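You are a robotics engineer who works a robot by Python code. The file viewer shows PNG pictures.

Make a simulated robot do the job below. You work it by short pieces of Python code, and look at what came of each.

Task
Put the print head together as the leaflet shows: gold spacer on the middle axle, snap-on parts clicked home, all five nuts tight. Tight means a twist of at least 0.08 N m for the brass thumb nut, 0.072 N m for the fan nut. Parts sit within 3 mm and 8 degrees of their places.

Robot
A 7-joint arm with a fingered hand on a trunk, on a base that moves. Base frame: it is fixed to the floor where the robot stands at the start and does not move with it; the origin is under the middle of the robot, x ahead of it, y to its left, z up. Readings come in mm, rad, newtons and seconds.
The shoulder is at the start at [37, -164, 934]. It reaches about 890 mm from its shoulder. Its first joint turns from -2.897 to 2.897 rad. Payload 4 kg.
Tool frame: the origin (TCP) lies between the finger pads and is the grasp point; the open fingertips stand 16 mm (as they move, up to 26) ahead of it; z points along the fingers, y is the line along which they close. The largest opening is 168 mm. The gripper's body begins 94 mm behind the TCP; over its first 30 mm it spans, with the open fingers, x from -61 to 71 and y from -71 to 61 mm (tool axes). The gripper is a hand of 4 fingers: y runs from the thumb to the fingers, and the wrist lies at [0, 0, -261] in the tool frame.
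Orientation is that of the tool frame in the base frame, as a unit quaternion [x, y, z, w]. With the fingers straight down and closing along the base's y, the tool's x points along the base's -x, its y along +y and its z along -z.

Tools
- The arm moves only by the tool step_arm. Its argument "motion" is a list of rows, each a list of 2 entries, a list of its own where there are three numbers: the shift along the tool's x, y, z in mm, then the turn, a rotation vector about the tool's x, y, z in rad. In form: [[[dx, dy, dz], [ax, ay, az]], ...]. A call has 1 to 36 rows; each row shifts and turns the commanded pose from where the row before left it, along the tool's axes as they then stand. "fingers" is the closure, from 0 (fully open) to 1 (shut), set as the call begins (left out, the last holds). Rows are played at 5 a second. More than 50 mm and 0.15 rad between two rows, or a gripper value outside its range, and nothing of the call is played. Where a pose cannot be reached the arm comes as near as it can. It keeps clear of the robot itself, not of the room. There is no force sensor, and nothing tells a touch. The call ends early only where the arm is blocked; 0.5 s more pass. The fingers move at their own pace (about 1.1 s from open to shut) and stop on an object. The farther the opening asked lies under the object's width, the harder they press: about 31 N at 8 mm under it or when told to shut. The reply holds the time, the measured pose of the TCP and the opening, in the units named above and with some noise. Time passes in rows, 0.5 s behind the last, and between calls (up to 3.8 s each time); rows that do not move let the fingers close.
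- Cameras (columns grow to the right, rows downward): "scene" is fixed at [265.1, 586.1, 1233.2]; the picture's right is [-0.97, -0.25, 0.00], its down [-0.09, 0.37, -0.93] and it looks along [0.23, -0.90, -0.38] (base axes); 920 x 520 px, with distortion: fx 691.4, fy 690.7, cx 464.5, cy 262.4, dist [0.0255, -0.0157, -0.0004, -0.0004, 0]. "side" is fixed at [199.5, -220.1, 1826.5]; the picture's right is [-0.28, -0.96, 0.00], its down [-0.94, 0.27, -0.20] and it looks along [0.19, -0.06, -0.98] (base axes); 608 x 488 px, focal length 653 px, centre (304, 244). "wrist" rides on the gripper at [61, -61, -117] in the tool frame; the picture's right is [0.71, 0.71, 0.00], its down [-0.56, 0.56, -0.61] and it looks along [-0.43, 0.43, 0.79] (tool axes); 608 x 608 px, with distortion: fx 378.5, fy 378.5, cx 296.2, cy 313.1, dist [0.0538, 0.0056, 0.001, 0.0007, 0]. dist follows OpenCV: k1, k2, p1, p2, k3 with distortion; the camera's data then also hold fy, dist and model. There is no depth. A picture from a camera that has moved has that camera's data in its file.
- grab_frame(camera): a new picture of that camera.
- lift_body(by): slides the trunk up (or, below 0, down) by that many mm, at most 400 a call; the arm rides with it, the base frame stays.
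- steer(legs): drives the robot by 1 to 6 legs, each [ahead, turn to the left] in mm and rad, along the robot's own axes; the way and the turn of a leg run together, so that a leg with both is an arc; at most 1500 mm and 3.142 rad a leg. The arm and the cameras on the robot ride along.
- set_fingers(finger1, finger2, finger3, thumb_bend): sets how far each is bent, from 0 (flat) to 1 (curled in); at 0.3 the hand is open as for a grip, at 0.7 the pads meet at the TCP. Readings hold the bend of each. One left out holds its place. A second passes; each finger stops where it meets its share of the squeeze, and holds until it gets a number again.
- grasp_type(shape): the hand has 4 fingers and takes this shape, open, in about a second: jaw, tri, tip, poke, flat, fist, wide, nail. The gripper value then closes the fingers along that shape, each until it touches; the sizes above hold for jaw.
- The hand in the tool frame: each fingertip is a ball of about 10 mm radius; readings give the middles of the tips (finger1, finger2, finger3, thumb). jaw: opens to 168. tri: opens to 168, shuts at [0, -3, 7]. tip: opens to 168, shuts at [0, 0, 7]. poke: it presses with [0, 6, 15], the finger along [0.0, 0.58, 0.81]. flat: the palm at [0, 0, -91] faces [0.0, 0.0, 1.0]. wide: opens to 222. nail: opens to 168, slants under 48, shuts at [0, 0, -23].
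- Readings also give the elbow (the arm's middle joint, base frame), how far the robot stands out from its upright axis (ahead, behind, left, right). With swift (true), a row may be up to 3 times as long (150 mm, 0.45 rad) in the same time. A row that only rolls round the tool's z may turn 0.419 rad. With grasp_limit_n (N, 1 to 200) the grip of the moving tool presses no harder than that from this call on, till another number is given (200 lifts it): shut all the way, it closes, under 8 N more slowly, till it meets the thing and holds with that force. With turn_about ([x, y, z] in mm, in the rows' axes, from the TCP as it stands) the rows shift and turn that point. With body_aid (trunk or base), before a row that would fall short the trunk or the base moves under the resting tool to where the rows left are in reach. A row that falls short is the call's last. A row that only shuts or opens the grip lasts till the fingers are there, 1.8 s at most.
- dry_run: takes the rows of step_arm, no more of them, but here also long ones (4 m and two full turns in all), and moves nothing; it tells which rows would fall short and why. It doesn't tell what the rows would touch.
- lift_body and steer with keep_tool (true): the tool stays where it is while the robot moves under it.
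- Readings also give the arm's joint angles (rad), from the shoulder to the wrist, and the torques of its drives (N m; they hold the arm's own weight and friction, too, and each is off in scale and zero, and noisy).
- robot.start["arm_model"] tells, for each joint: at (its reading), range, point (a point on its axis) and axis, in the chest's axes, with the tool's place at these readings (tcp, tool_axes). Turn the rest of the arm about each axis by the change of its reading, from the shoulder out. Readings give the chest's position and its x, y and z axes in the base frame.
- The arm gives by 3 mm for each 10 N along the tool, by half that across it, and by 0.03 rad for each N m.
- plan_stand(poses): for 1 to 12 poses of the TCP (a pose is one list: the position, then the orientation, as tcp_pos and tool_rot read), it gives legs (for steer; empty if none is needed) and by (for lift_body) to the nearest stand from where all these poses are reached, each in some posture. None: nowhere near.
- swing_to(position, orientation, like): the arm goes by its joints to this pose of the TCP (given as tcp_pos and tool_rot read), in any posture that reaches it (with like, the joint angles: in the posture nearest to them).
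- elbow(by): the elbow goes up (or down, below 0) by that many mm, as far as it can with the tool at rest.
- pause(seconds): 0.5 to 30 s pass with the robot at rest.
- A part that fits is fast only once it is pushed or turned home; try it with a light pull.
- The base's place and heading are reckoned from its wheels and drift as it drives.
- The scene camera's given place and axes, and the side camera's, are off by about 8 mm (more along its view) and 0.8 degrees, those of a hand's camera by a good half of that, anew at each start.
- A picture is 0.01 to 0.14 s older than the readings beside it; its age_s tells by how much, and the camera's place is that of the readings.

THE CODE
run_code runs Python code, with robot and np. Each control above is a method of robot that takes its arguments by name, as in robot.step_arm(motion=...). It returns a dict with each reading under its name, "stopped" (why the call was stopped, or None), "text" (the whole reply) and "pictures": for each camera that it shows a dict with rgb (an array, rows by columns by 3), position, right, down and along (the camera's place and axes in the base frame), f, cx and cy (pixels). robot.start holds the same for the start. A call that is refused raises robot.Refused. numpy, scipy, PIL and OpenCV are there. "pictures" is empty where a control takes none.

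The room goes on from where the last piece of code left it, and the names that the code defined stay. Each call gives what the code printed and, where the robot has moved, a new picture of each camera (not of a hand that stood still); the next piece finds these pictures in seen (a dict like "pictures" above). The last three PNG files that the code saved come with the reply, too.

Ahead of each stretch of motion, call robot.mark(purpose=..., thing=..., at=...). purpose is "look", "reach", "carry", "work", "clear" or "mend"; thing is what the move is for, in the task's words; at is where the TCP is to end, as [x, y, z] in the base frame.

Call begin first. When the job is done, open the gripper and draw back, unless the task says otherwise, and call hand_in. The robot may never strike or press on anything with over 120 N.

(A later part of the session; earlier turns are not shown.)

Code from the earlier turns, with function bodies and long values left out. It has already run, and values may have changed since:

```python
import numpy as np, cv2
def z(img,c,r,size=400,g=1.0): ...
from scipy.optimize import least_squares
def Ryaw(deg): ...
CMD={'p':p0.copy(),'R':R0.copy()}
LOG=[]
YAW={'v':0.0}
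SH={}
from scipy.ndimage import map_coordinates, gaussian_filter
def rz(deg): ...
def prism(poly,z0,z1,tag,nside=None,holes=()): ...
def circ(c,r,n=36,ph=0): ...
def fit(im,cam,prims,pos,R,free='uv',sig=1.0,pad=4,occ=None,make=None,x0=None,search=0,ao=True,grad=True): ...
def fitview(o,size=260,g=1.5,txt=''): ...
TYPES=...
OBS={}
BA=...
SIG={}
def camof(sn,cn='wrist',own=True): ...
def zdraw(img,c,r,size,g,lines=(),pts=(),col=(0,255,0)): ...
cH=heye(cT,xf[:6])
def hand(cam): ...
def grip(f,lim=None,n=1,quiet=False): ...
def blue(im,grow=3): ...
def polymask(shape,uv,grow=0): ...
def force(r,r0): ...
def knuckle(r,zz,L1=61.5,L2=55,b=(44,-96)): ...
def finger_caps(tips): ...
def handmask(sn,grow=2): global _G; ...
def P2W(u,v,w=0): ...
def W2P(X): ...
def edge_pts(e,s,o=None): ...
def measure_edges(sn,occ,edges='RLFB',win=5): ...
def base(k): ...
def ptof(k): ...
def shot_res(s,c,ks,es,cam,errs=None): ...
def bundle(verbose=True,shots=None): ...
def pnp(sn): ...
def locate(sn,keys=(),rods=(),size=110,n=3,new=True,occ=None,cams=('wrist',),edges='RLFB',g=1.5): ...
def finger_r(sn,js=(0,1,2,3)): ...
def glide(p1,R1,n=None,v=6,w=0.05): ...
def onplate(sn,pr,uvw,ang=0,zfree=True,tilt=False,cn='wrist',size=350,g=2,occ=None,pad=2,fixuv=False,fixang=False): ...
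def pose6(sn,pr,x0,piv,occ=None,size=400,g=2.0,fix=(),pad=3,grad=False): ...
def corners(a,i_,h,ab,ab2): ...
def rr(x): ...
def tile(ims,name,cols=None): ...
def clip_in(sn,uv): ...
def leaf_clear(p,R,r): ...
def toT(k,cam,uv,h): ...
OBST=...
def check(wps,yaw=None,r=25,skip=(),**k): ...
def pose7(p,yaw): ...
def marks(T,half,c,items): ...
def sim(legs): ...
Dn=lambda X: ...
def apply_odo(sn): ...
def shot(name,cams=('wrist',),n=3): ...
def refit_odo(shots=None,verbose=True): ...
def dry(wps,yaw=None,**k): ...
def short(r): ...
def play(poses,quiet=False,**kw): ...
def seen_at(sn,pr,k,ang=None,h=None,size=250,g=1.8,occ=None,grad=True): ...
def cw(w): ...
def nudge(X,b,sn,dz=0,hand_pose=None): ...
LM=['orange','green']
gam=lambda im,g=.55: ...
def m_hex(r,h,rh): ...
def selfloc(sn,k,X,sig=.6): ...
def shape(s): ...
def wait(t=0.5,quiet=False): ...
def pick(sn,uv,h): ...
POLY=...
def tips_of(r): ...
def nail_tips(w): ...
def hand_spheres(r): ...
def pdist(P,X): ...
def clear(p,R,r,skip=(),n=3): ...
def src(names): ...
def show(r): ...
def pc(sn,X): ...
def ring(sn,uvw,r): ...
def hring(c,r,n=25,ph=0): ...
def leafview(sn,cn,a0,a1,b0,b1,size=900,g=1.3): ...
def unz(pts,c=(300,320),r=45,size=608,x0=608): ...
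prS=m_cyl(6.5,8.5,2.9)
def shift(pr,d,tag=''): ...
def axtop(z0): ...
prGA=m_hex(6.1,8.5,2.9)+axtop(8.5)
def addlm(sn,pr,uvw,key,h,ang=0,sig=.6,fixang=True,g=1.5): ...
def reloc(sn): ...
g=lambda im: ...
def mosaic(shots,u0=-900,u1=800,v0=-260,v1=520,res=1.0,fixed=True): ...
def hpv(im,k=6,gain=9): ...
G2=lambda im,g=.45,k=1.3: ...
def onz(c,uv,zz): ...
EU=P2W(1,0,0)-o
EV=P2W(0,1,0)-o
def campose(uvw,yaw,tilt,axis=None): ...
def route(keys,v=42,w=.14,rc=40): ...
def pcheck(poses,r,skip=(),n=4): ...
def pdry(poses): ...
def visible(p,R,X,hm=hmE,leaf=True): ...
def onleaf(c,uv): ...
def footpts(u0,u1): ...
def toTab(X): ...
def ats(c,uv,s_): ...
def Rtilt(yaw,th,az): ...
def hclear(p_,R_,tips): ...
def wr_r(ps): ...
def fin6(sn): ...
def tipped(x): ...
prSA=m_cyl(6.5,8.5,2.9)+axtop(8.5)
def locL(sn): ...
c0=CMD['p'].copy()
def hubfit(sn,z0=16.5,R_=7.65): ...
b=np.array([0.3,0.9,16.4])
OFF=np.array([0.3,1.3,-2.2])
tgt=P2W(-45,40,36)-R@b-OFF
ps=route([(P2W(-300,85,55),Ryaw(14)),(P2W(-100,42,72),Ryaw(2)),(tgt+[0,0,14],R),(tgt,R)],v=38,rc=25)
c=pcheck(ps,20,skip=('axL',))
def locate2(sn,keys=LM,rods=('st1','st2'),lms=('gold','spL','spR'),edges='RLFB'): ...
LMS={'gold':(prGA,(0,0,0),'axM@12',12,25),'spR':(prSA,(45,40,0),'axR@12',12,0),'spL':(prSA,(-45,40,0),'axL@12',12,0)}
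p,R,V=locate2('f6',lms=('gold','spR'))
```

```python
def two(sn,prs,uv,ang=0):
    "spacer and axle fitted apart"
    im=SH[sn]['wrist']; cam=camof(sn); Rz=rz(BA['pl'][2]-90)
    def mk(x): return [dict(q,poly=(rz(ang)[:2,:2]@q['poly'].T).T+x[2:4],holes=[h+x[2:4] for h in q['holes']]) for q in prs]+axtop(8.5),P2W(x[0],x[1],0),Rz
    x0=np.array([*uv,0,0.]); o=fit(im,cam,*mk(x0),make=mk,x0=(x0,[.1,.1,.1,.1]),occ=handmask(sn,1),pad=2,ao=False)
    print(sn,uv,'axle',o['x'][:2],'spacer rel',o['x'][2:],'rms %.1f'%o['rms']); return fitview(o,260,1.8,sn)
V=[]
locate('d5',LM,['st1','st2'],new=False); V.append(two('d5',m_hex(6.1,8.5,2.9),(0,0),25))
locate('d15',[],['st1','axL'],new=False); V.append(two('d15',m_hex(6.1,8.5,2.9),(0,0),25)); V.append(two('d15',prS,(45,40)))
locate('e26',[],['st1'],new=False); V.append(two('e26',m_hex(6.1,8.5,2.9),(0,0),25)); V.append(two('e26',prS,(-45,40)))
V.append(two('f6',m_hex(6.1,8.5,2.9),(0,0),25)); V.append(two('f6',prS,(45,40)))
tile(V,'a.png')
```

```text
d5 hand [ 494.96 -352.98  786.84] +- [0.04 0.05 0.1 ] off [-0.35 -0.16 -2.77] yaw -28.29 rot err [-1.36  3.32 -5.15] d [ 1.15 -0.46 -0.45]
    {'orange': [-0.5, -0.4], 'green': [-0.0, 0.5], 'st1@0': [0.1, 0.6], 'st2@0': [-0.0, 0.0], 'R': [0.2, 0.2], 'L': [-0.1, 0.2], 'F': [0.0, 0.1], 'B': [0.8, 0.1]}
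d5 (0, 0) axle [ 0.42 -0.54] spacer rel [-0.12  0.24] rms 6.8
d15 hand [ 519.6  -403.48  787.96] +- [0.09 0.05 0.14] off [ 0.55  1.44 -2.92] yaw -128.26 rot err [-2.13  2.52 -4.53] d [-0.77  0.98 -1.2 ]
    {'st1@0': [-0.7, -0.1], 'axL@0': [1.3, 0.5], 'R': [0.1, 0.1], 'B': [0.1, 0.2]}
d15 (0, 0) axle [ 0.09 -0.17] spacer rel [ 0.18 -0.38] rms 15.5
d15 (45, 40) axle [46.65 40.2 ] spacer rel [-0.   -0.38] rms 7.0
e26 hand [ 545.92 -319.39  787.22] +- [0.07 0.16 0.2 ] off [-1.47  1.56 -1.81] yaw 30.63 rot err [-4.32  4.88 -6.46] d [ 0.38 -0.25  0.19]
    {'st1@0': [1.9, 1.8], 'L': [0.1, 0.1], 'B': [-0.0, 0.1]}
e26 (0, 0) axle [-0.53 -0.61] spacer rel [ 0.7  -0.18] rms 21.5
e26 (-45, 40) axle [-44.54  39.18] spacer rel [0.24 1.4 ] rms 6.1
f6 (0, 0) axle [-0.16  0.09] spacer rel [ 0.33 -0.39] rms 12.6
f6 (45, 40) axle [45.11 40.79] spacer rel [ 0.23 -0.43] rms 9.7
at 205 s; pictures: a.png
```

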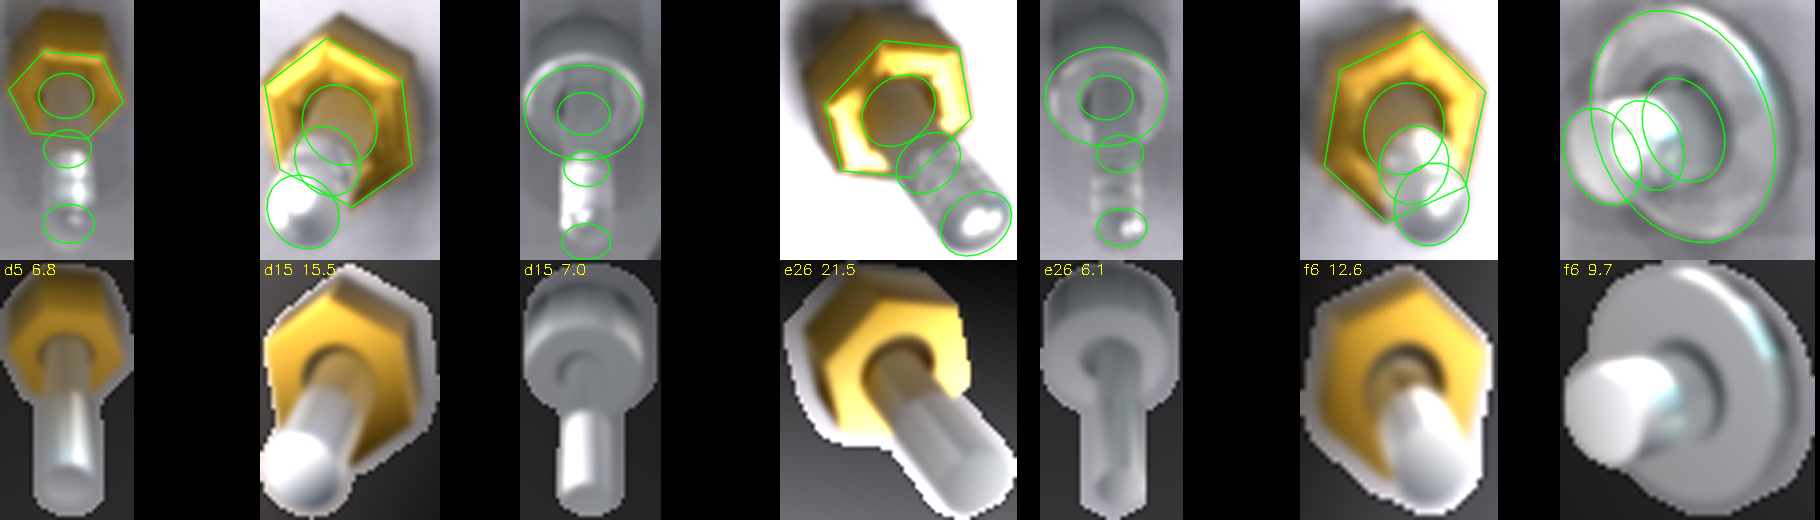

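```python
LMS={'gold':(prGA,(0.2,-0.35,0),'axM@12',12,25),'spR':(prSA,(45.25,39.65,0),'axR@12',12,0),'spL':(prSA,(-44.75,40.45,0),'axL@12',12,0)}
def heldmask(sn,b,r,h,grow=2):
    return polymask(SH[sn]['wrist']['rgb'].shape,np.vstack([hring(b,r),hring(b-[0,0,h],r)]),grow)
def loc3(sn,lms,under=None,held=None,new=True,keys=LM,rods=('st1','st2'),edges='RLFB',sigrod=None):
    import io,contextlib
    with contextlib.redirect_stdout(io.StringIO()) as buf:
        p,R,V=locate(sn,list(keys),list(rods),edges=edges,new=new); c=camof(sn); hm=handmask(sn,0)
        for it in range(2):
            V2=[]
            for k in lms:
                pr,uvw,key,h,ang=LMS[k]; uv=c.proj(ptof(key))
                if 8<uv[0]<600 and 8<uv[1]<480 and not hm[int(uv[1]),int(uv[0])]: V2.append(addlm(sn,pr,uvw,key,h,ang=ang,sig=.7))
            if under:
                pr,uvw,key,h,ang=LMS[under]; y,v=onplate(sn,pr,uvw,ang=ang,zfree=False,fixang=True,size=150,g=1.8,occ=blue(SH[sn]['wrist'],1)|held,pad=3); V2.append(v)
                OBS[(sn,'wrist',key)]=camof(sn).proj(ptof(key)+P2W(*y[:3])-P2W(*uvw)); SIG[(sn,'wrist',key)]=1.0
            pnp(sn)
    c=camof(sn); p,R=hand(c); res={k[2]:(c.proj(ptof(k[2]))-v).round(1).tolist() for k,v in OBS.items() if k[0]==sn and k[1]=='wrist' and np.size(v)==2}
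    print(sn,'hand',p,'off',p-SH[sn]['log']['cmd'][0],'tilt',(1e3*R[:2,2]).round(),res); return p,R,V+V2
b=np.array([0.3,0.8,17.1])
p,R,V=loc3('f6',('gold','spR'),'spL',heldmask('f6',b,12,7),new=False,rods=()); print('base',W2P(p+R@b))
d=nudge(P2W(-45,40,31.8),b,'f6'); print(d)
r=play(glide(CMD['p']+d*[.85,.85,1],CMD['R'],n=3))
shot('f7'); p,R,V=loc3('f7',('gold','spR'),'spL',heldmask('f7',b,12,7),new=False,rods=()); print('base',W2P(p+R@b)); hubfit('f7',17.1)
tile(V+[zdraw(SH['f7']['wrist'],(298,275),60,500,2.0,lines=[ring('f7',(-44.75,40.45,h),rr_) for h,rr_ in ((0,6.5),(8.5,6.5))]+[hring(b-[0,0,10],2.9)])],'a.png')
```

```text
f6 hand [ 545.22 -322.01  825.22] off [ 0.4  -1.51 -2.38] tilt [-8. -8.] {'green': [-0.6, 0.4], 'axM@12': [-0.8, -0.2], 'axR@12': [0.2, -0.9], 'axL@12': [-0.2, -1.4]}
base [-42.06  40.8   35.12]
[ 0.02  3.04 -3.32]
t 205.8 stopped None tcp [ 543.7 -320.   823.3] d [-1.1 -2.1 -1. ] w 20.6 bend [0.66, 0.65, 0.66, 0.65] 
   tips [[19.3, -0.6, 6.2], [-0.7, 19.9, 6.4], [-19.3, 0.0, 6.0], [0.3, -17.9, 5.8]] tq [0.91, 0.08, -8.89, -5.04, 0.07, -0.15, -0.07]
f7 hand [ 544.49 -317.38  822.35] off [-0.36  0.52 -1.93] tilt [ -8. -10.] {'green': [-0.6, 0.4], 'axM@12': [-0.8, -0.1], 'axR@12': [0.0, -1.3], 'axL@12': [-0.3, -1.4]}
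base [-46.28  38.85  32.25]
f7 hub px [296.31 292.54] xy,r [0.31 0.74 7.67] mad 0.08
at 206 s; pictures: scene, wrist, side, a.png
```

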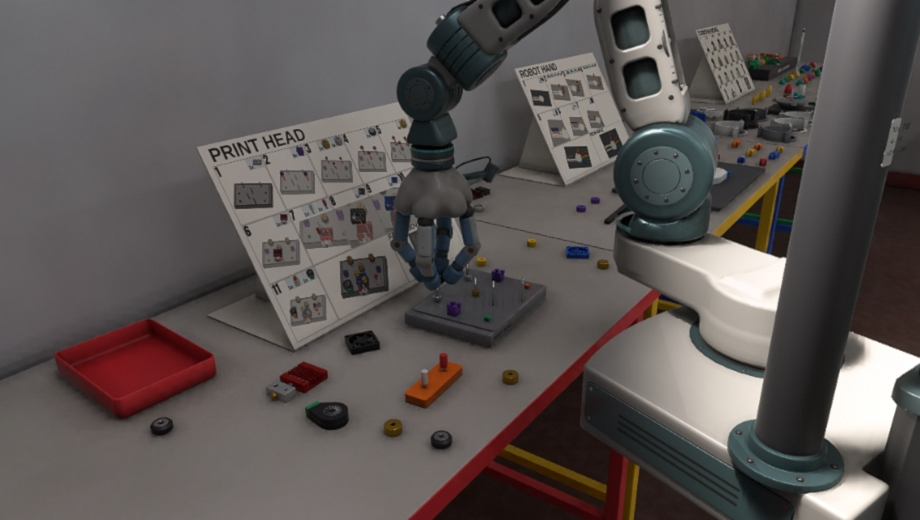

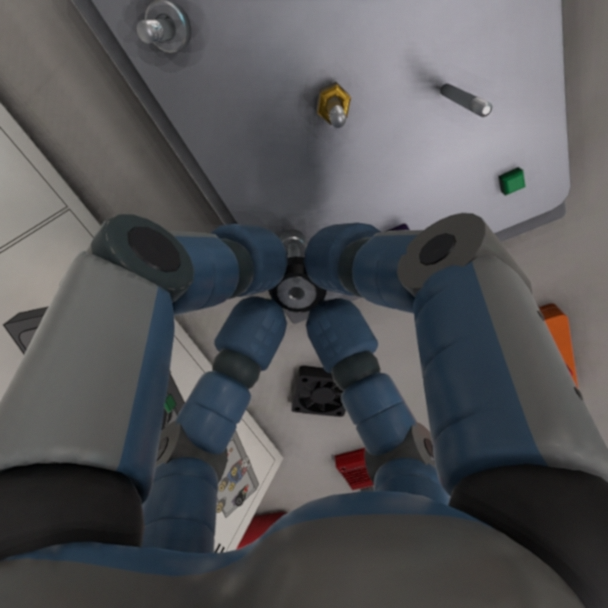

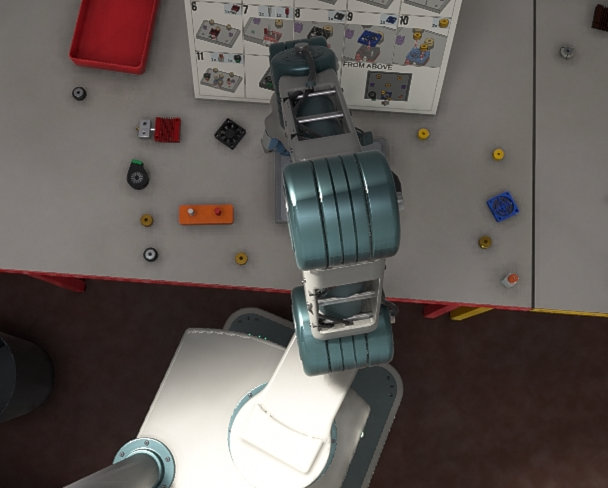

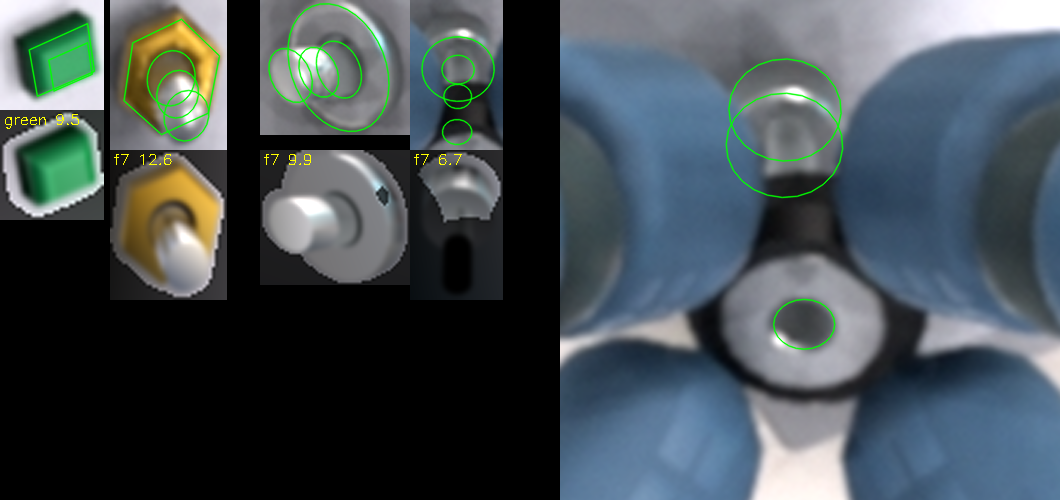

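```python
d=nudge(P2W(-45,40,28.3),b,'f7'); print(d); c0=CMD['p'].copy(); r0=LOG[-1]['r']
r=play([(c0+[d[0]*.85,d[1]*.35,d[2]*f],CMD['R']) for f in (0.05,.2,.45,.75,1)]); print(force(r,r0))
shot('f8'); p,R,V=loc3('f8',('gold','spR'),'spL',heldmask('f8',b,12,7),new=False,rods=()); print('base',W2P(p+R@b)); hubfit('f8',17.1)
tile([z(SH[k]['wrist'],(298,275),50,500,2.0) for k in ('f7','f8')],'a.png')
```

```text
[ 0.76 -1.54 -3.95]
t 207.1 stopped None tcp [ 545.3 -320.7  822.8] d [-0.2 -2.3  2.5] w 21.1 bend [0.66, 0.65, 0.66, 0.65] 
   tips [[19.3, -0.6, 6.2], [-0.7, 19.9, 6.4], [-19.3, 0.0, 6.0], [0.3, -17.9, 5.8]] tq [0.43, -0.03, -6.99, -3.47, 0.05, -0.21, -0.02]
[-0.05 -0.69  6.39]
f8 hand [ 544.79 -317.4   820.9 ] off [-0.7   1.05  0.56] tilt [-4. -9.] {'green': [-0.7, 0.4], 'axM@12': [-0.9, -0.0], 'axR@12': [0.1, -1.7], 'axL@12': [-0.1, -1.6]}
base [-46.37  39.21  30.79]
f8 hub px [296.23 294.09] xy,r [-0.34  1.33  7.73] mad 0.09
at 207 s; pictures: scene, wrist, side, a.png
```

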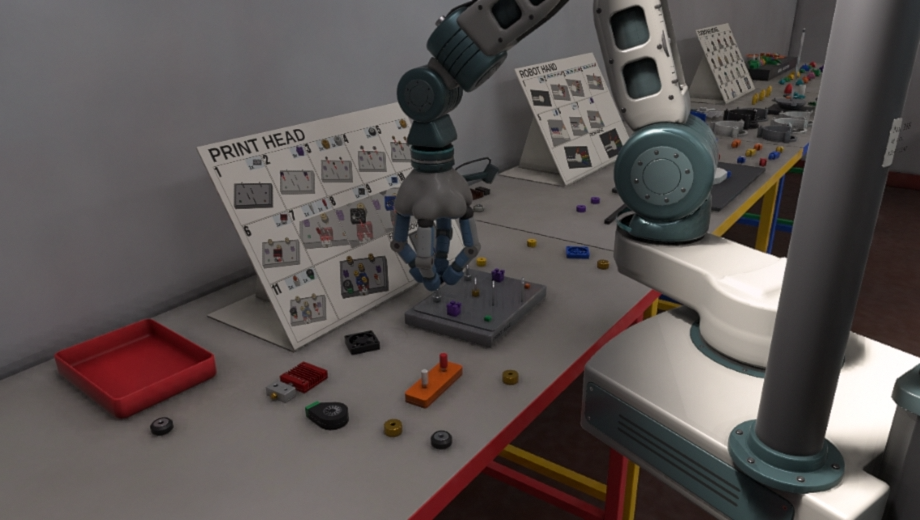

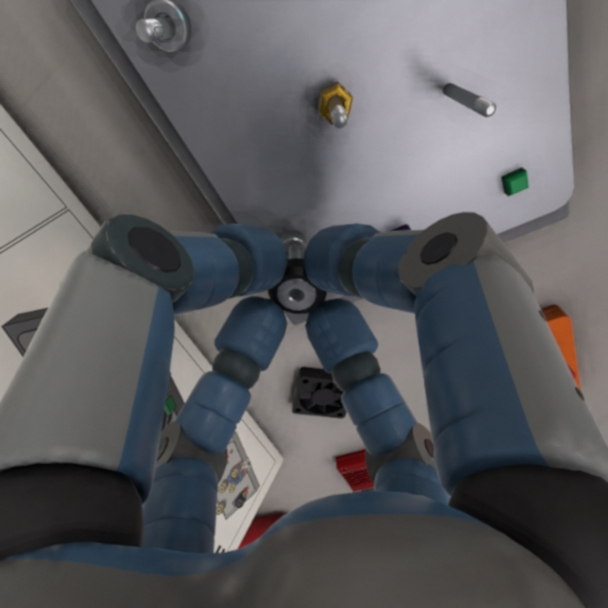

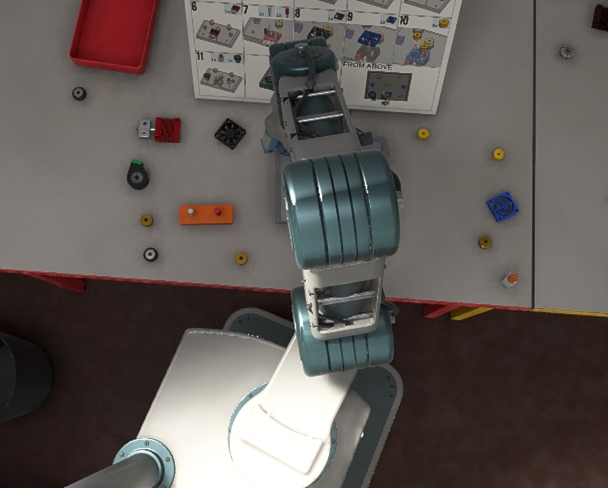

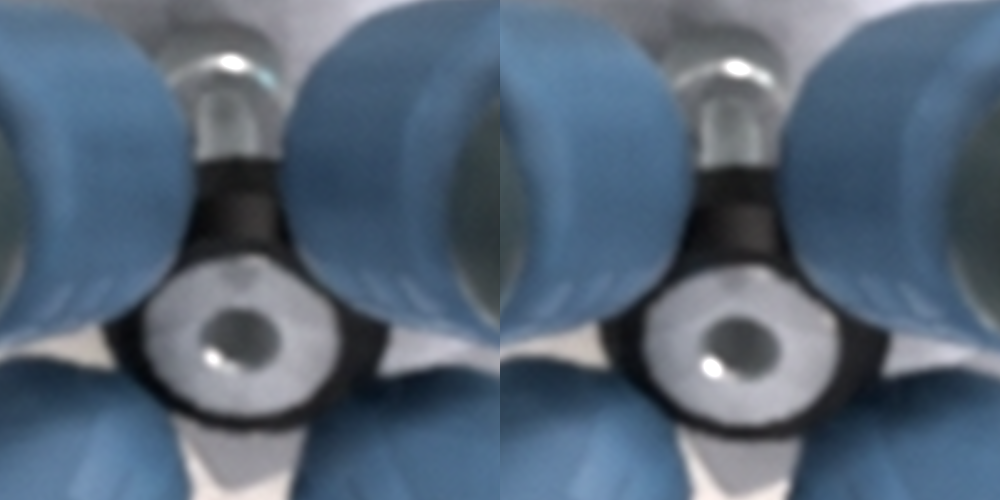

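```python
d=nudge(P2W(-45,40,30.8),b,'f8'); print(d); c0=CMD['p'].copy(); d[2]=0
r=play([(c0+d*a+[0,0,h],CMD['R']) for a,h in ((.3,1.8),(.8,2),(1.05,1.6),(1.05,.5),(1.05,-.5))]); print(force(r,r0))
shot('f9'); p,R,V=loc3('f9',('gold','spR'),'spL',heldmask('f9',b,12,7),new=False,rods=()); print('base',W2P(p+R@b)); hubfit('f9',17.1)
tile([z(SH[k]['wrist'],(298,275),50,500,2.0) for k in ('f8','f9')],'a.png')
```

```text
[ 0.39 -1.54  0.01]
t 208.3 stopped None tcp [ 543.6 -321.2  823. ] d [-2.3 -1.1  3.2] w 21.2 bend [0.66, 0.65, 0.66, 0.65] 
   tips [[19.3, -0.6, 6.2], [-0.7, 19.9, 6.4], [-19.3, 0.0, 6.0], [0.3, -17.9, 5.8]] tq [1.68, 0.29, -6.96, -3.13, 0.49, -0.16, -0.04]
[1.02 1.22 6.1 ]
f9 hand [ 544.63 -318.4   820.82] off [-1.27  1.67  0.98] tilt [-3. -8.] {'green': [-0.6, 0.5], 'axM@12': [-1.2, -0.1], 'axR@12': [-0.4, -1.2], 'axL@12': [-0.9, -1.7]}
base [-45.39  39.33  30.71]
f9 hub px [296.99 294.37] xy,r [-0.19  1.7   7.85] mad 0.12
at 208 s; pictures: scene, wrist, side, a.png
```

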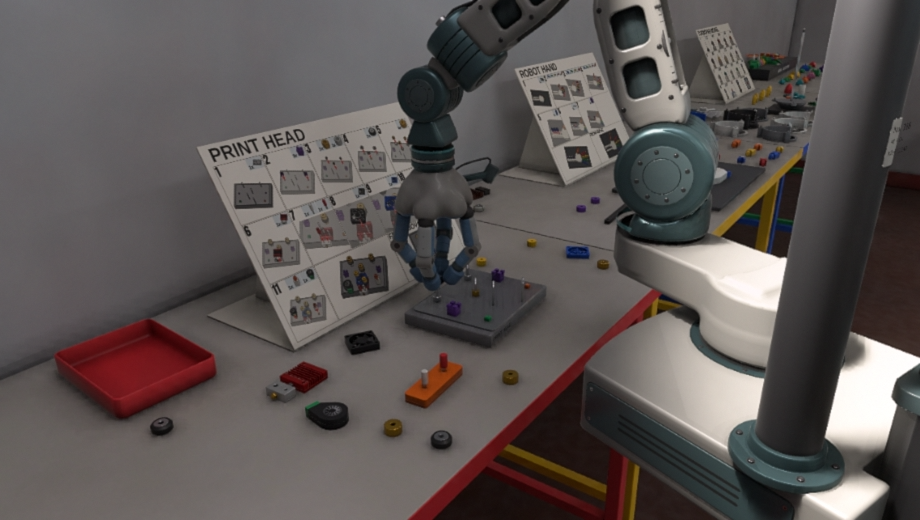

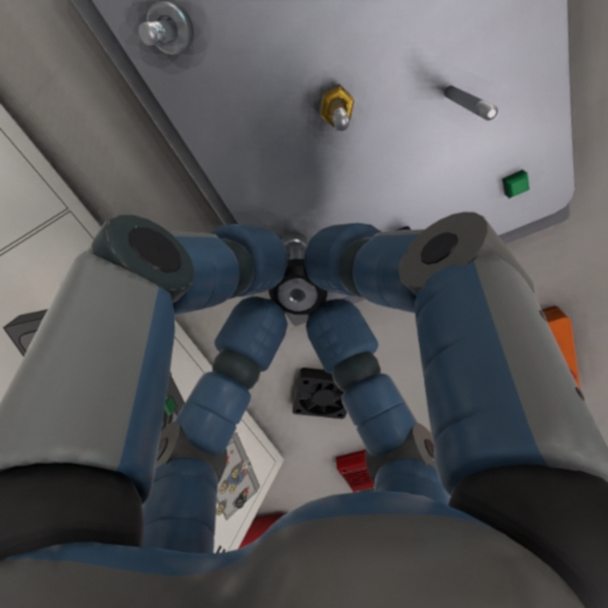

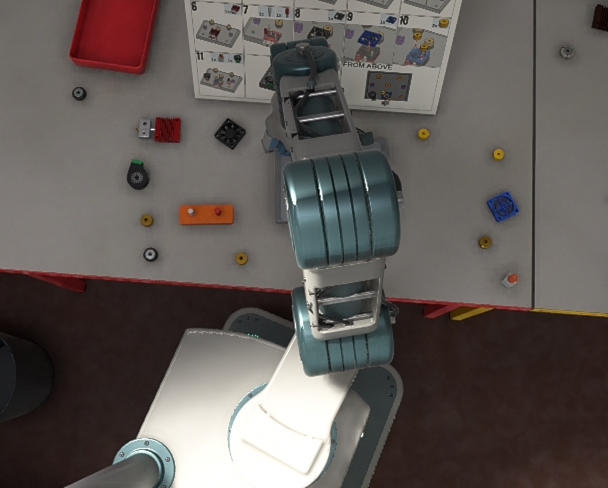

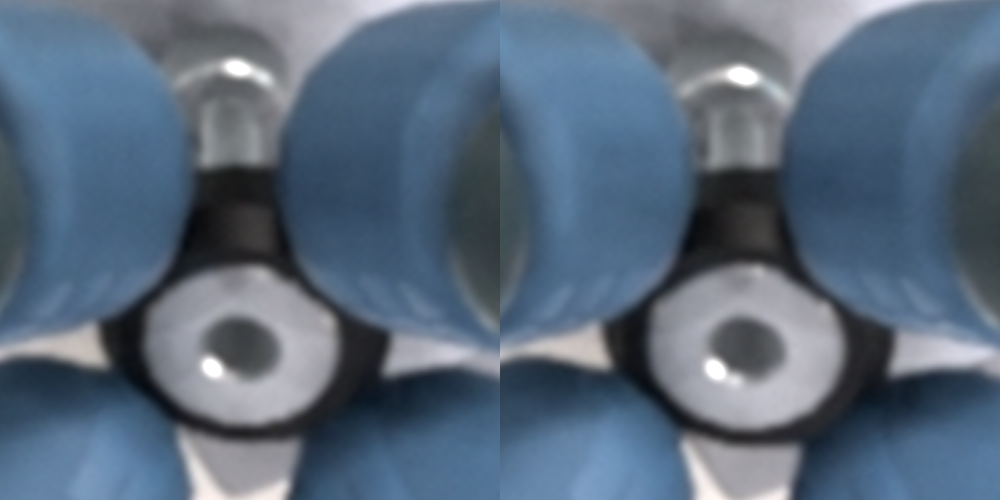

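```python
c0=CMD['p'].copy(); cen=c0+EU*0.1+EV*0.6+[0,0,2.1]
ps=[(cen,CMD['R'])]+[(cen+[rr_*np.cos(a),rr_*np.sin(a),0],CMD['R']) for rr_,a in zip(np.linspace(.5,1.2,9),np.arange(9)*np.pi/2.5)]+[(cen+[0,0,-.5],CMD['R']),(cen+[0,0,-2],CMD['R'])]
r=play(ps); print(force(r,r0))
shot('f10'); p,R,V=loc3('f10',('gold','spR'),'spL',heldmask('f10',b,12,7),new=False,rods=()); print('base',W2P(p+R@b)); hubfit('f10',17.1)
tile([z(SH[k]['wrist'],(298,275),50,500,2.0) for k in ('f9','f10')],'a.png')
```

```text
t 210.9 stopped None tcp [ 544.8 -322.   818.2] d [-1.6 -1.7 -1.7] w 21.0 bend [0.66, 0.65, 0.66, 0.65] 
   tips [[19.3, -0.6, 6.2], [-0.7, 19.9, 6.4], [-19.3, 0.0, 6.0], [0.3, -17.9, 5.8]] tq [0.58, 0.07, -9.06, -4.46, 0.03, -0.03, 0.01]
[ 1.1  -0.75 -0.78]
f10 hand [ 544.97 -319.77  816.89] off [-1.48  0.55 -3.05] tilt [-7. -8.] {'green': [-0.5, 0.4], 'axM@12': [-0.7, 0.0], 'axR@12': [0.0, -1.1], 'axL@12': [-1.2, -1.7]}
base [-44.14  39.96  26.79]
f10 hub px [296.41 292.73] xy,r [0.27 0.81 7.74] mad 0.13
at 211 s; pictures: scene, wrist, side, a.png
```

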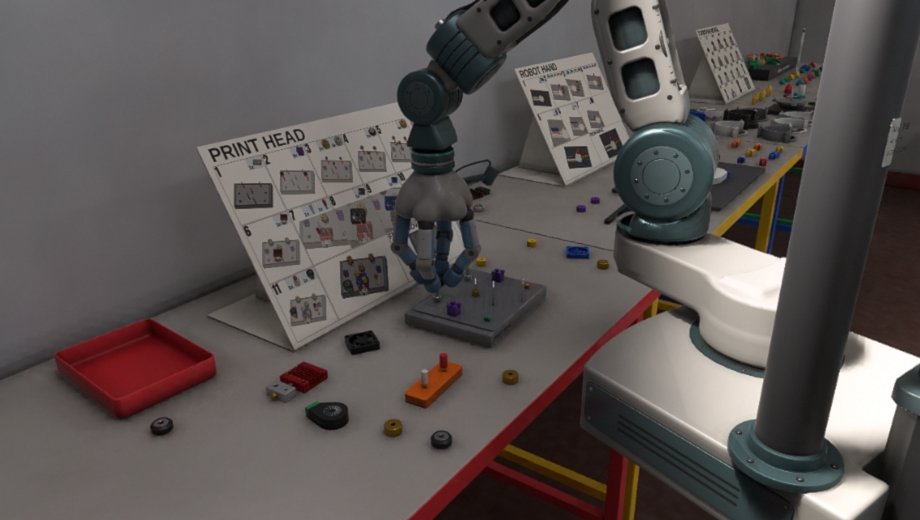

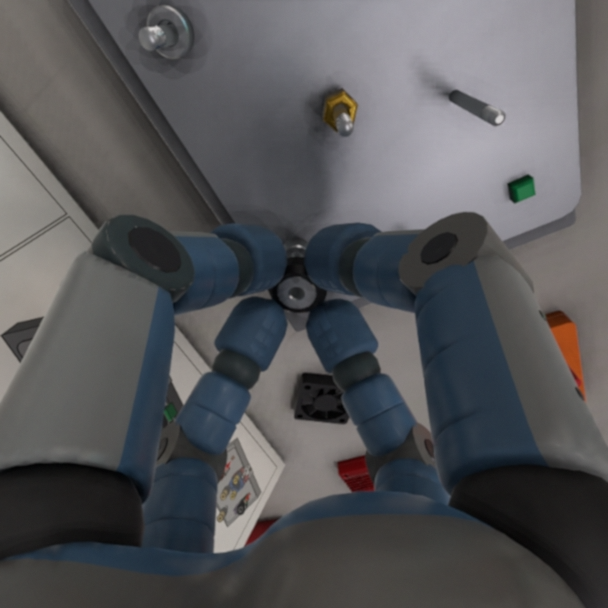

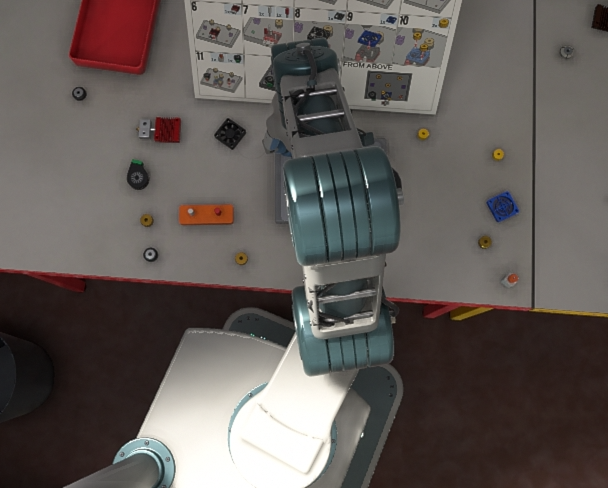

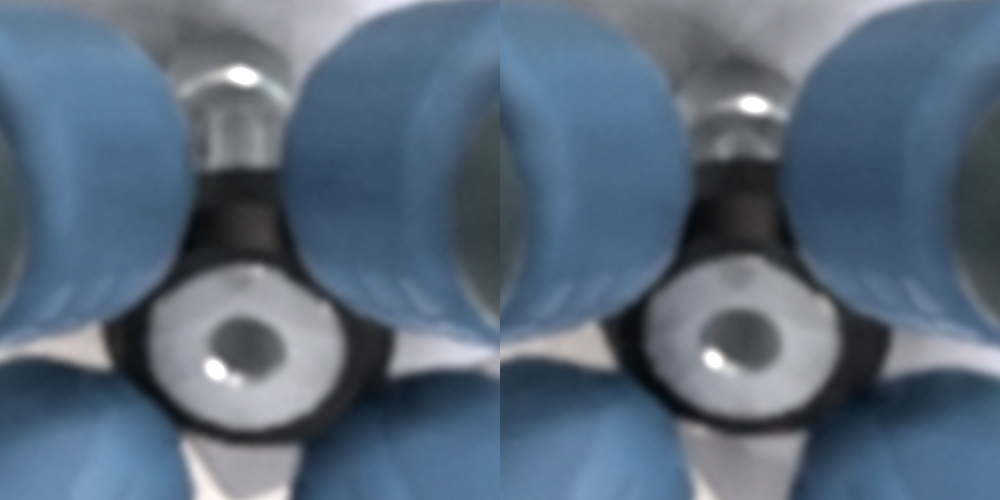

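```python
c0=CMD['p'].copy()
r=play([(c0-[0,0,a],CMD['R']) for a in (2,6,10,13.5,16)]); print(force(r,r0))
shot('f11'); hubfit('f11',18.3)
robot.mark(purpose='clear',thing='wheel',at=[float(v) for v in CMD['p']+[0,0,50]])
r=grip(cw(38),30)
shot('f12'); p,R,V=loc3('f12',('gold','spR'),new=False,rods=()); hubfit('f12',(p[2]-BA['zp'])-8.5)
tile([z(SH[k]['wrist'],(298,290),50,500,2.0) for k in ('f11','f12')],'a.png')
```

```text
t 212.3 stopped None tcp [ 545.2 -321.6  803.8] d [-1.2 -1.3 -0.1] w 21.0 bend [0.66, 0.65, 0.66, 0.65] 
   tips [[19.3, -0.6, 6.2], [-0.7, 19.9, 6.4], [-19.3, 0.0, 6.0], [0.3, -17.9, 5.8]] tq [0.38, -0.3, -9.47, -4.56, -0.12, -0.18, 0.0]
[ 1.07 -1.42 -1.99]
f11 hub px [296.37 292.49] xy,r [-0.21  1.21  7.9 ] mad 0.15
t 213.3 stopped None tcp [ 545.3 -321.3  803.9] d [-1.1 -1.  -0. ] w 38.5 bend [0.61, 0.61, 0.61, 0.61] 
   tips [[28.0, -0.7, 7.5], [0.1, 28.7, 6.9], [-27.7, -0.1, 5.8], [0.3, -29.0, 7.9]] tq [0.77, 0.1, -9.3, -4.71, 0.09, -0.07, 0.0]
f12 hand [ 544.72 -319.3   802.26] off [-1.73  1.02 -1.68] tilt [-6. -8.] {'axM@12': [-1.1, -0.1], 'axR@12': [0.0, -0.1]}
f12 hub px [297.99 290.59] xy,r [-0.22  2.33  8.08] mad 0.10
at 213 s; pictures: scene, wrist, side, a.png
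```

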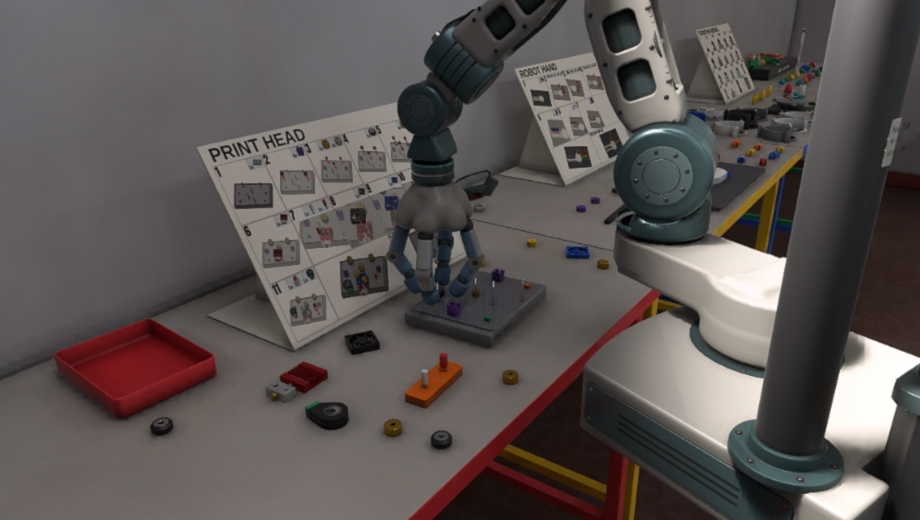

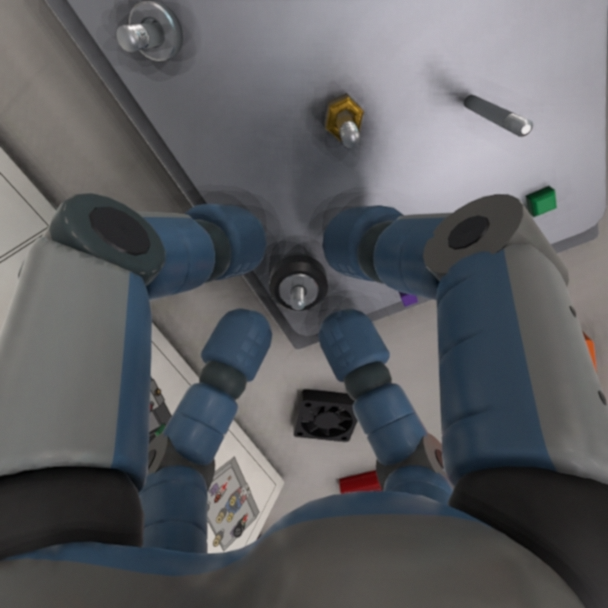

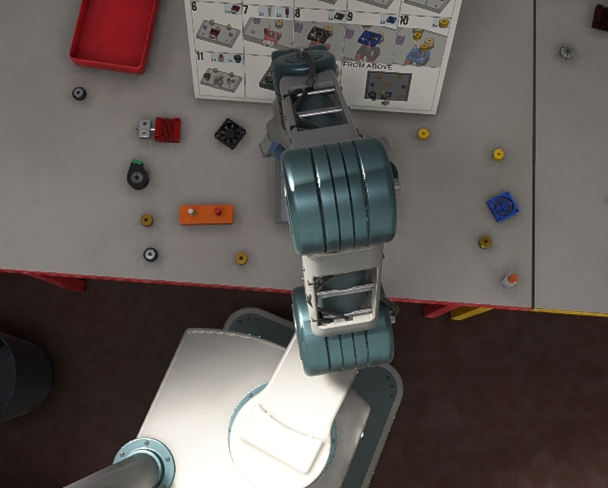

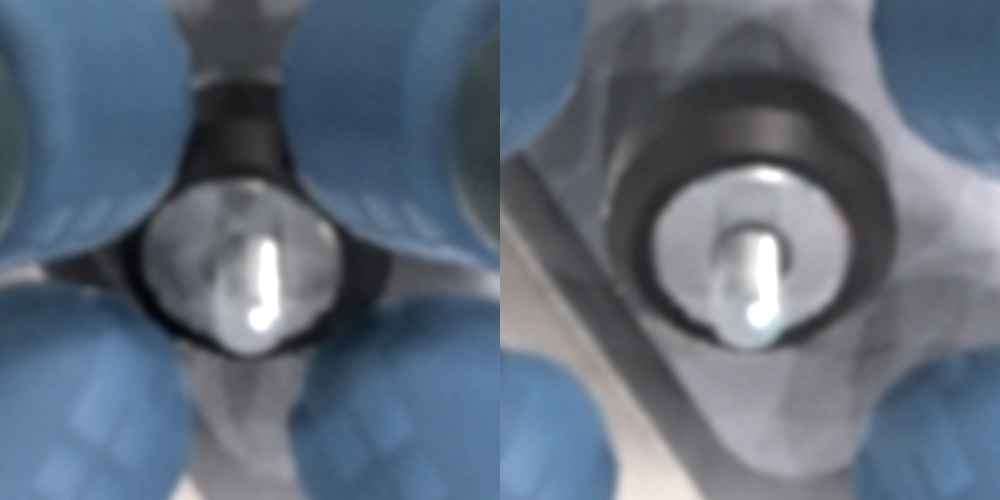

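```python
for L in LOG[-22:]:
    r=L['r']; print(round(r['time'],1) if 'time' in r else '', L['cmd'][0].round(1), round(np.degrees(np.arctan2(-L['cmd'][1][0,1],L['cmd'][1][1,1])),1), r.get('opening'), )
print(LOG[-1]['r'].keys()); print(LOG[-1]['r']['text']); print(list(SH.keys())[-15:]); print(TYPES)
```

```text
-2.05],
       [-11.09,  -4.04],
       [-10.22,  -5.9 ],
       [ -9.04,  -7.58],
       [ -7.58,  -9.04],
       [ -5.9 , -10.22],
       [ -4.04, -11.09],
       [ -2.05, -11.62],
       [ -0.  , -11.8 ],
       [  2.05, -11.62],
       [  4.04, -11.09],
       [  5.9 , -10.22],
       [  7.58,  -9.04],
       [  9.04,  -7.58],
       [ 10.22,  -5.9 ],
       [ 11.09,  -4.04],
       [ 11.62,  -2.05]]), 'z0': 1.5, 'z1': 8.5, 'tag': 'c', 'nside': 3, 'holes': ()}, {'poly': array([[ 7.5 ,  0.  ],
       [ 7.39,  1.3 ],
       [ 7.05,  2.57],
       [ 6.5 ,  3.75],
       [ 5.75,  4.82],
       [ 4.82,  5.75],
       [ 3.75,  6.5 ],
       [ 2.57,  7.05],
       [ 1.3 ,  7.39],
       [ 0.  ,  7.5 ],
       [-1.3 ,  7.39],
       [-2.57,  7.05],
       [-3.75,  6.5 ],
       [-4.82,  5.75],
       [-5.75,  4.82],
       [-6.5 ,  3.75],
       [-7.05,  2.57],
       [-7.39,  1.3 ],
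       [-7.5 ,  0.  ],
       [-7.39, -1.3 ],
       [-7.05, -2.57],
       [-6.5 , -3.75],
       [-5.75, -4.82],
       [-4.82, -5.75],
       [-3.75, -6.5 ],
       [-2.57, -7.05],
       [-1.3 , -7.39],
       [-0.  , -7.5 ],
       [ 1.3 , -7.39],
       [ 2.57, -7.05],
       [ 3.75, -6.5 ],
       [ 4.82, -5.75],
       [ 5.75, -4.82],
       [ 6.5 , -3.75],
       [ 7.05, -2.57],
       [ 7.39, -1.3 ]]), 'z0': 10, 'z1': 10, 'tag': 'd', 'nside': 3, 'holes': [array([[ 2.9 ,  0.  ],
       [ 2.86,  0.5 ],
       [ 2.73,  0.99],
       [ 2.51,  1.45],
       [ 2.22,  1.86],
       [ 1.86,  2.22],
       [ 1.45,  2.51],
       [ 0.99,  2.73],
       [ 0.5 ,  2.86],
       [ 0.  ,  2.9 ],
       [-0.5 ,  2.86],
       [-0.99,  2.73],
       [-1.45,  2.51],
       [-1.86,  2.22],
       [-2.22,  1.86],
       [-2.51,  1.45],
       [-2.73,  0.99],
       [-2.86,  0.5 ],
       [-2.9 ,  0.  ],
       [-2.86, -0.5 ],
       [-2.73, -0.99],
       [-2.51, -1.45],
       [-2.22, -1.86],
       [-1.86, -2.22],
       [-1.45, -2.51],
       [-0.99, -2.73],
       [-0.5 , -2.86],
       [-0.  , -2.9 ],
       [ 0.5 , -2.86],
       [ 0.99, -2.73],
       [ 1.45, -2.51],
       [ 1.86, -2.22],
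       [ 2.22, -1.86],
       [ 2.51, -1.45],
       [ 2.73, -0.99],
       [ 2.86, -0.5 ]])]}], 10), 'clip': ([{'poly': array([[-7.65, -7.65],
       [ 7.65, -7.65],
       [ 7.65,  7.65],
       [-7.65,  7.65]]), 'z0': 0, 'z1': 10.2, 'tag': 'b', 'nside': None, 'holes': ()}, {'poly': array([[-7.65, -7.65],
       [-2.25, -7.65],
       [-2.25, -2.25],
       [-7.65, -2.25]]), 'z0': 10.2, 'z1': 16.3, 'tag': 'p-1-1', 'nside': None, 'holes': ()}, {'poly': array([[-7.65,  2.25],
       [-2.25,  2.25],
       [-2.25,  7.65],
       [-7.65,  7.65]]), 'z0': 10.2, 'z1': 16.3, 'tag': 'p-11', 'nside': None, 'holes': ()}, {'poly': array([[ 2.25, -7.65],
       [ 7.65, -7.65],
       [ 7.65, -2.25],
       [ 2.25, -2.25]]), 'z0': 10.2, 'z1': 16.3, 'tag': 'p1-1', 'nside': None, 'holes': ()}, {'poly': array([[2.25, 2.25],
       [7.65, 2.25],
       [7.65, 7.65],
       [2.25, 7.65]]), 'z0': 10.2, 'z1': 16.3, 'tag': 'p11', 'nside': None, 'holes': ()}], 16.3), 'gsp': ([{'poly': array([[ 6.5 ,  0.  ],
       [ 6.4 ,  1.13],
       [ 6.11,  2.22],
       [ 5.63,  3.25],
       [ 4.98,  4.18],
       [ 4.18,  4.98],
       [ 3.25,  5.63],
       [ 2.22,  6.11],
       [ 1.13,  6.4 ],
       [ 0.  ,  6.5 ],
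       [-1.13,  6.4 ],
       [-2.22,  6.11],
       [-3.25,  5.63],
       [-4.18,  4.98],
       [-4.98,  4.18],
       [-5.63,  3.25],
       [-6.11,  2.22],
       [-6.4 ,  1.13],
       [-6.5 ,  0.  ],
       [-6.4 , -1.13],
       [-6.11, -2.22],
       [-5.63, -3.25],
       [-4.98, -4.18],
       [-4.18, -4.98],
       [-3.25, -5.63],
       [-2.22, -6.11],
       [-1.13, -6.4 ],
       [-0.  , -6.5 ],
       [ 1.13, -6.4 ],
       [ 2.22, -6.11],
       [ 3.25, -5.63],
       [ 4.18, -4.98],
       [ 4.98, -4.18],
       [ 5.63, -3.25],
       [ 6.11, -2.22],
       [ 6.4 , -1.13]]), 'z0': 0, 'z1': 9, 'tag': 'c', 'nside': 3, 'holes': [array([[ 2.9 ,  0.  ],
       [ 2.86,  0.5 ],
       [ 2.73,  0.99],
       [ 2.51,  1.45],
       [ 2.22,  1.86],
       [ 1.86,  2.22],
       [ 1.45,  2.51],
       [ 0.99,  2.73],
       [ 0.5 ,  2.86],
       [ 0.  ,  2.9 ],
       [-0.5 ,  2.86],
       [-0.99,  2.73],
       [-1.45,  2.51],
       [-1.86,  2.22],
       [-2.22,  1.86],
       [-2.51,  1.45],
       [-2.73,  0.99],
       [-2.86,  0.5 ],
       [-2.9 ,  0.  ],
       [-2.86, -0.5 ],
       [-2.73, -0.99],
       [-2.51, -1.45],
       [-2.22, -1.86],
       [-1.86, -2.22],
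       [-1.45, -2.51],
       [-0.99, -2.73],
       [-0.5 , -2.86],
       [-0.  , -2.9 ],
       [ 0.5 , -2.86],
       [ 0.99, -2.73],
       [ 1.45, -2.51],
       [ 1.86, -2.22],
       [ 2.22, -1.86],
       [ 2.51, -1.45],
       [ 2.73, -0.99],
       [ 2.86, -0.5 ]])]}], 9), 'gold': ([{'poly': array([[ 6.1 ,  0.  ],
       [ 3.05,  5.28],
       [-3.05,  5.28],
       [-6.1 ,  0.  ],
       [-3.05, -5.28],
       [ 3.05, -5.28]]), 'z0': 0, 'z1': 8.5, 'tag': 'c', 'nside': None, 'holes': [array([[ 2.9 ,  0.  ],
       [ 2.86,  0.5 ],
       [ 2.73,  0.99],
       [ 2.51,  1.45],
       [ 2.22,  1.86],
       [ 1.86,  2.22],
       [ 1.45,  2.51],
       [ 0.99,  2.73],
       [ 0.5 ,  2.86],
       [ 0.  ,  2.9 ],
       [-0.5 ,  2.86],
       [-0.99,  2.73],
       [-1.45,  2.51],
       [-1.86,  2.22],
       [-2.22,  1.86],
       [-2.51,  1.45],
       [-2.73,  0.99],
       [-2.86,  0.5 ],
       [-2.9 ,  0.  ],
       [-2.86, -0.5 ],
       [-2.73, -0.99],
       [-2.51, -1.45],
       [-2.22, -1.86],
       [-1.86, -2.22],
       [-1.45, -2.51],
       [-0.99, -2.73],
       [-0.5 , -2.86],
       [-0.  , -2.9 ],
       [ 0.5 , -2.86],
       [ 0.99, -2.73],
       [ 1.45, -2.51],
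       [ 1.86, -2.22],
       [ 2.22, -1.86],
       [ 2.51, -1.45],
       [ 2.73, -0.99],
       [ 2.86, -0.5 ]])]}], 8.5), 'axle': ([{'poly': array([[ 2.4 ,  0.  ],
       [ 2.28,  0.74],
       [ 1.94,  1.41],
       [ 1.41,  1.94],
       [ 0.74,  2.28],
       [ 0.  ,  2.4 ],
       [-0.74,  2.28],
       [-1.41,  1.94],
       [-1.94,  1.41],
       [-2.28,  0.74],
       [-2.4 ,  0.  ],
       [-2.28, -0.74],
       [-1.94, -1.41],
       [-1.41, -1.94],
       [-0.74, -2.28],
       [-0.  , -2.4 ],
       [ 0.74, -2.28],
       [ 1.41, -1.94],
       [ 1.94, -1.41],
       [ 2.28, -0.74]]), 'z0': 0, 'z1': 18, 'tag': 'c', 'nside': 1, 'holes': ()}, {'poly': array([[ 2.4 ,  0.  ],
       [ 2.28,  0.74],
       [ 1.94,  1.41],
       [ 1.41,  1.94],
       [ 0.74,  2.28],
       [ 0.  ,  2.4 ],
       [-0.74,  2.28],
       [-1.41,  1.94],
       [-1.94,  1.41],
       [-2.28,  0.74],
       [-2.4 ,  0.  ],
       [-2.28, -0.74],
       [-1.94, -1.41],
       [-1.41, -1.94],
       [-0.74, -2.28],
       [-0.  , -2.4 ],
       [ 0.74, -2.28],
       [ 1.41, -1.94],
       [ 1.94, -1.41],
       [ 2.28, -0.74]]), 'z0': 18, 'z1': 30, 'tag': 'd', 'nside': 2, 'holes': ()}], 30), 'stud': ([{'poly': array([[ 1.9 ,  0.  ],
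       [ 1.81,  0.59],
       [ 1.54,  1.12],
       [ 1.12,  1.54],
       [ 0.59,  1.81],
       [ 0.  ,  1.9 ],
       [-0.59,  1.81],
       [-1.12,  1.54],
       [-1.54,  1.12],
       [-1.81,  0.59],
       [-1.9 ,  0.  ],
       [-1.81, -0.59],
       [-1.54, -1.12],
       [-1.12, -1.54],
       [-0.59, -1.81],
       [-0.  , -1.9 ],
       [ 0.59, -1.81],
       [ 1.12, -1.54],
       [ 1.54, -1.12],
       [ 1.81, -0.59]]), 'z0': 0, 'z1': 30, 'tag': 'c', 'nside': 1, 'holes': ()}, {'poly': array([[ 1.9 ,  0.  ],
       [ 1.81,  0.59],
       [ 1.54,  1.12],
       [ 1.12,  1.54],
       [ 0.59,  1.81],
       [ 0.  ,  1.9 ],
       [-0.59,  1.81],
       [-1.12,  1.54],
       [-1.54,  1.12],
       [-1.81,  0.59],
       [-1.9 ,  0.  ],
       [-1.81, -0.59],
       [-1.54, -1.12],
       [-1.12, -1.54],
       [-0.59, -1.81],
       [-0.  , -1.9 ],
       [ 0.59, -1.81],
       [ 1.12, -1.54],
       [ 1.54, -1.12],
       [ 1.81, -0.59]]), 'z0': 30, 'z1': 42, 'tag': 'd', 'nside': 2, 'holes': ()}], 42)}
at 213 s; pictures: none, as the robot has not moved
```

```python
for L in LOG[-20:]:
    r=L['r']; print(r.get('time_s'), L['cmd'][0].round(1), round(np.degrees(np.arctan2(-L['cmd'][1][0,1],L['cmd'][1][1,1])),1), r.get('grip_width'), np.round(r['tcp_pos'],1))
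for k in ['wh1','wh3','bn1','bn2','bn3','yn1','yn2','guard','probe','axM','axR','axL']: print(k,base(k).round(1))
print(OFF, POLY['tray'])
tile([z(seen['scene'],(460,260),460,920,1.0)[200:720]],'a.png') if 'scene' in seen else None
```

```text
183.1 [ 588.2 -674.5  765.3] 19.0 101.2 [ 583.9 -676.9  766.1]
186.8 [ 545.7 -320.2  804.8] 31.0 101.5 [ 544.4 -321.   805.2]
187.9 [ 547.7 -321.8  798.6] 31.0 101.5 [ 546.4 -323.4  799.4]
189.3 [ 547.5 -320.9  794.6] 31.0 101.5 [ 545.8 -321.8  795.3]
190.3 [ 547.4 -321.   789. ] 31.0 101.5 [ 545.7 -322.5  790.2]
191.7 [ 547.4 -321.   789. ] 31.0 45.3 [ 545.7 -322.7  790.2]
194.6 [739.8 -32.1 822.8] 19.0 45.0 [740.3 -35.7 819.3]
195.5 [739.8 -32.1 822.8] 19.0 165.4 [740.1 -35.8 819.3]
198.0 [739.8 -32.1 778.8] 19.0 35.0 [740.1 -35.2 775.6]
199.2 [739.3 -30.1 762.9] 19.0 37.0 [740.8 -34.3 769.2]
200.1 [738.5 -30.3 767.4] 19.0 21.4 [740.1 -33.2 767.8]
201.2 [738.5 -30.3 776.4] 19.0 20.6 [737.9 -33.8 772.7]
202.1 [734.6 -30.3 789.4] 19.0 20.6 [734.3 -34.2 785.3]
205.0 [ 544.8 -320.5  827.6] 2.0 20.6 [ 544.5 -324.6  827.1]
205.8 [ 544.8 -317.9  824.3] 2.0 20.6 [ 543.7 -320.   823.3]
207.1 [ 545.5 -318.4  820.3] 2.0 21.1 [ 545.3 -320.7  822.8]
208.3 [ 545.9 -320.1  819.8] 2.0 21.2 [ 543.6 -321.2  823. ]
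210.9 [ 546.4 -320.3  819.9] 2.0 21.0 [ 544.8 -322.   818.2]
212.3 [ 546.4 -320.3  803.9] 2.0 21.0 [ 545.2 -321.6  803.8]
213.3 [ 546.4 -320.3  803.9] 2.0 38.5 [ 545.3 -321.3  803.9]
wh1 [767.9  27.2 748.5]
wh3 [453.7 -24.9 748.5]
bn1 [ 404.5 -168.1  748.5]
bn2 [512.6 -32.4 748.5]
bn3 [ 316.4 -565.7  748.5]
yn1 [ 525.6 -526.   748.5]
yn2 [ 454.1 -637.5  748.5]
guard [ 364.5 -614.6  748.5]
probe [ 243.5 -580.   748.5]
axM [ 494.1 -350.8  773. ]
axR [ 520.4 -405.   773. ]
axL [ 544.8 -318.3  773. ]
[ 0.3  1.3 -2.2] (array([[ 977.4 ,  -47.41],
       [ 925.38, -165.74],
       [ 773.06,  -97.92],
       [ 828.51,   21.52]]), 28)
at 213 s; pictures: a.png
```

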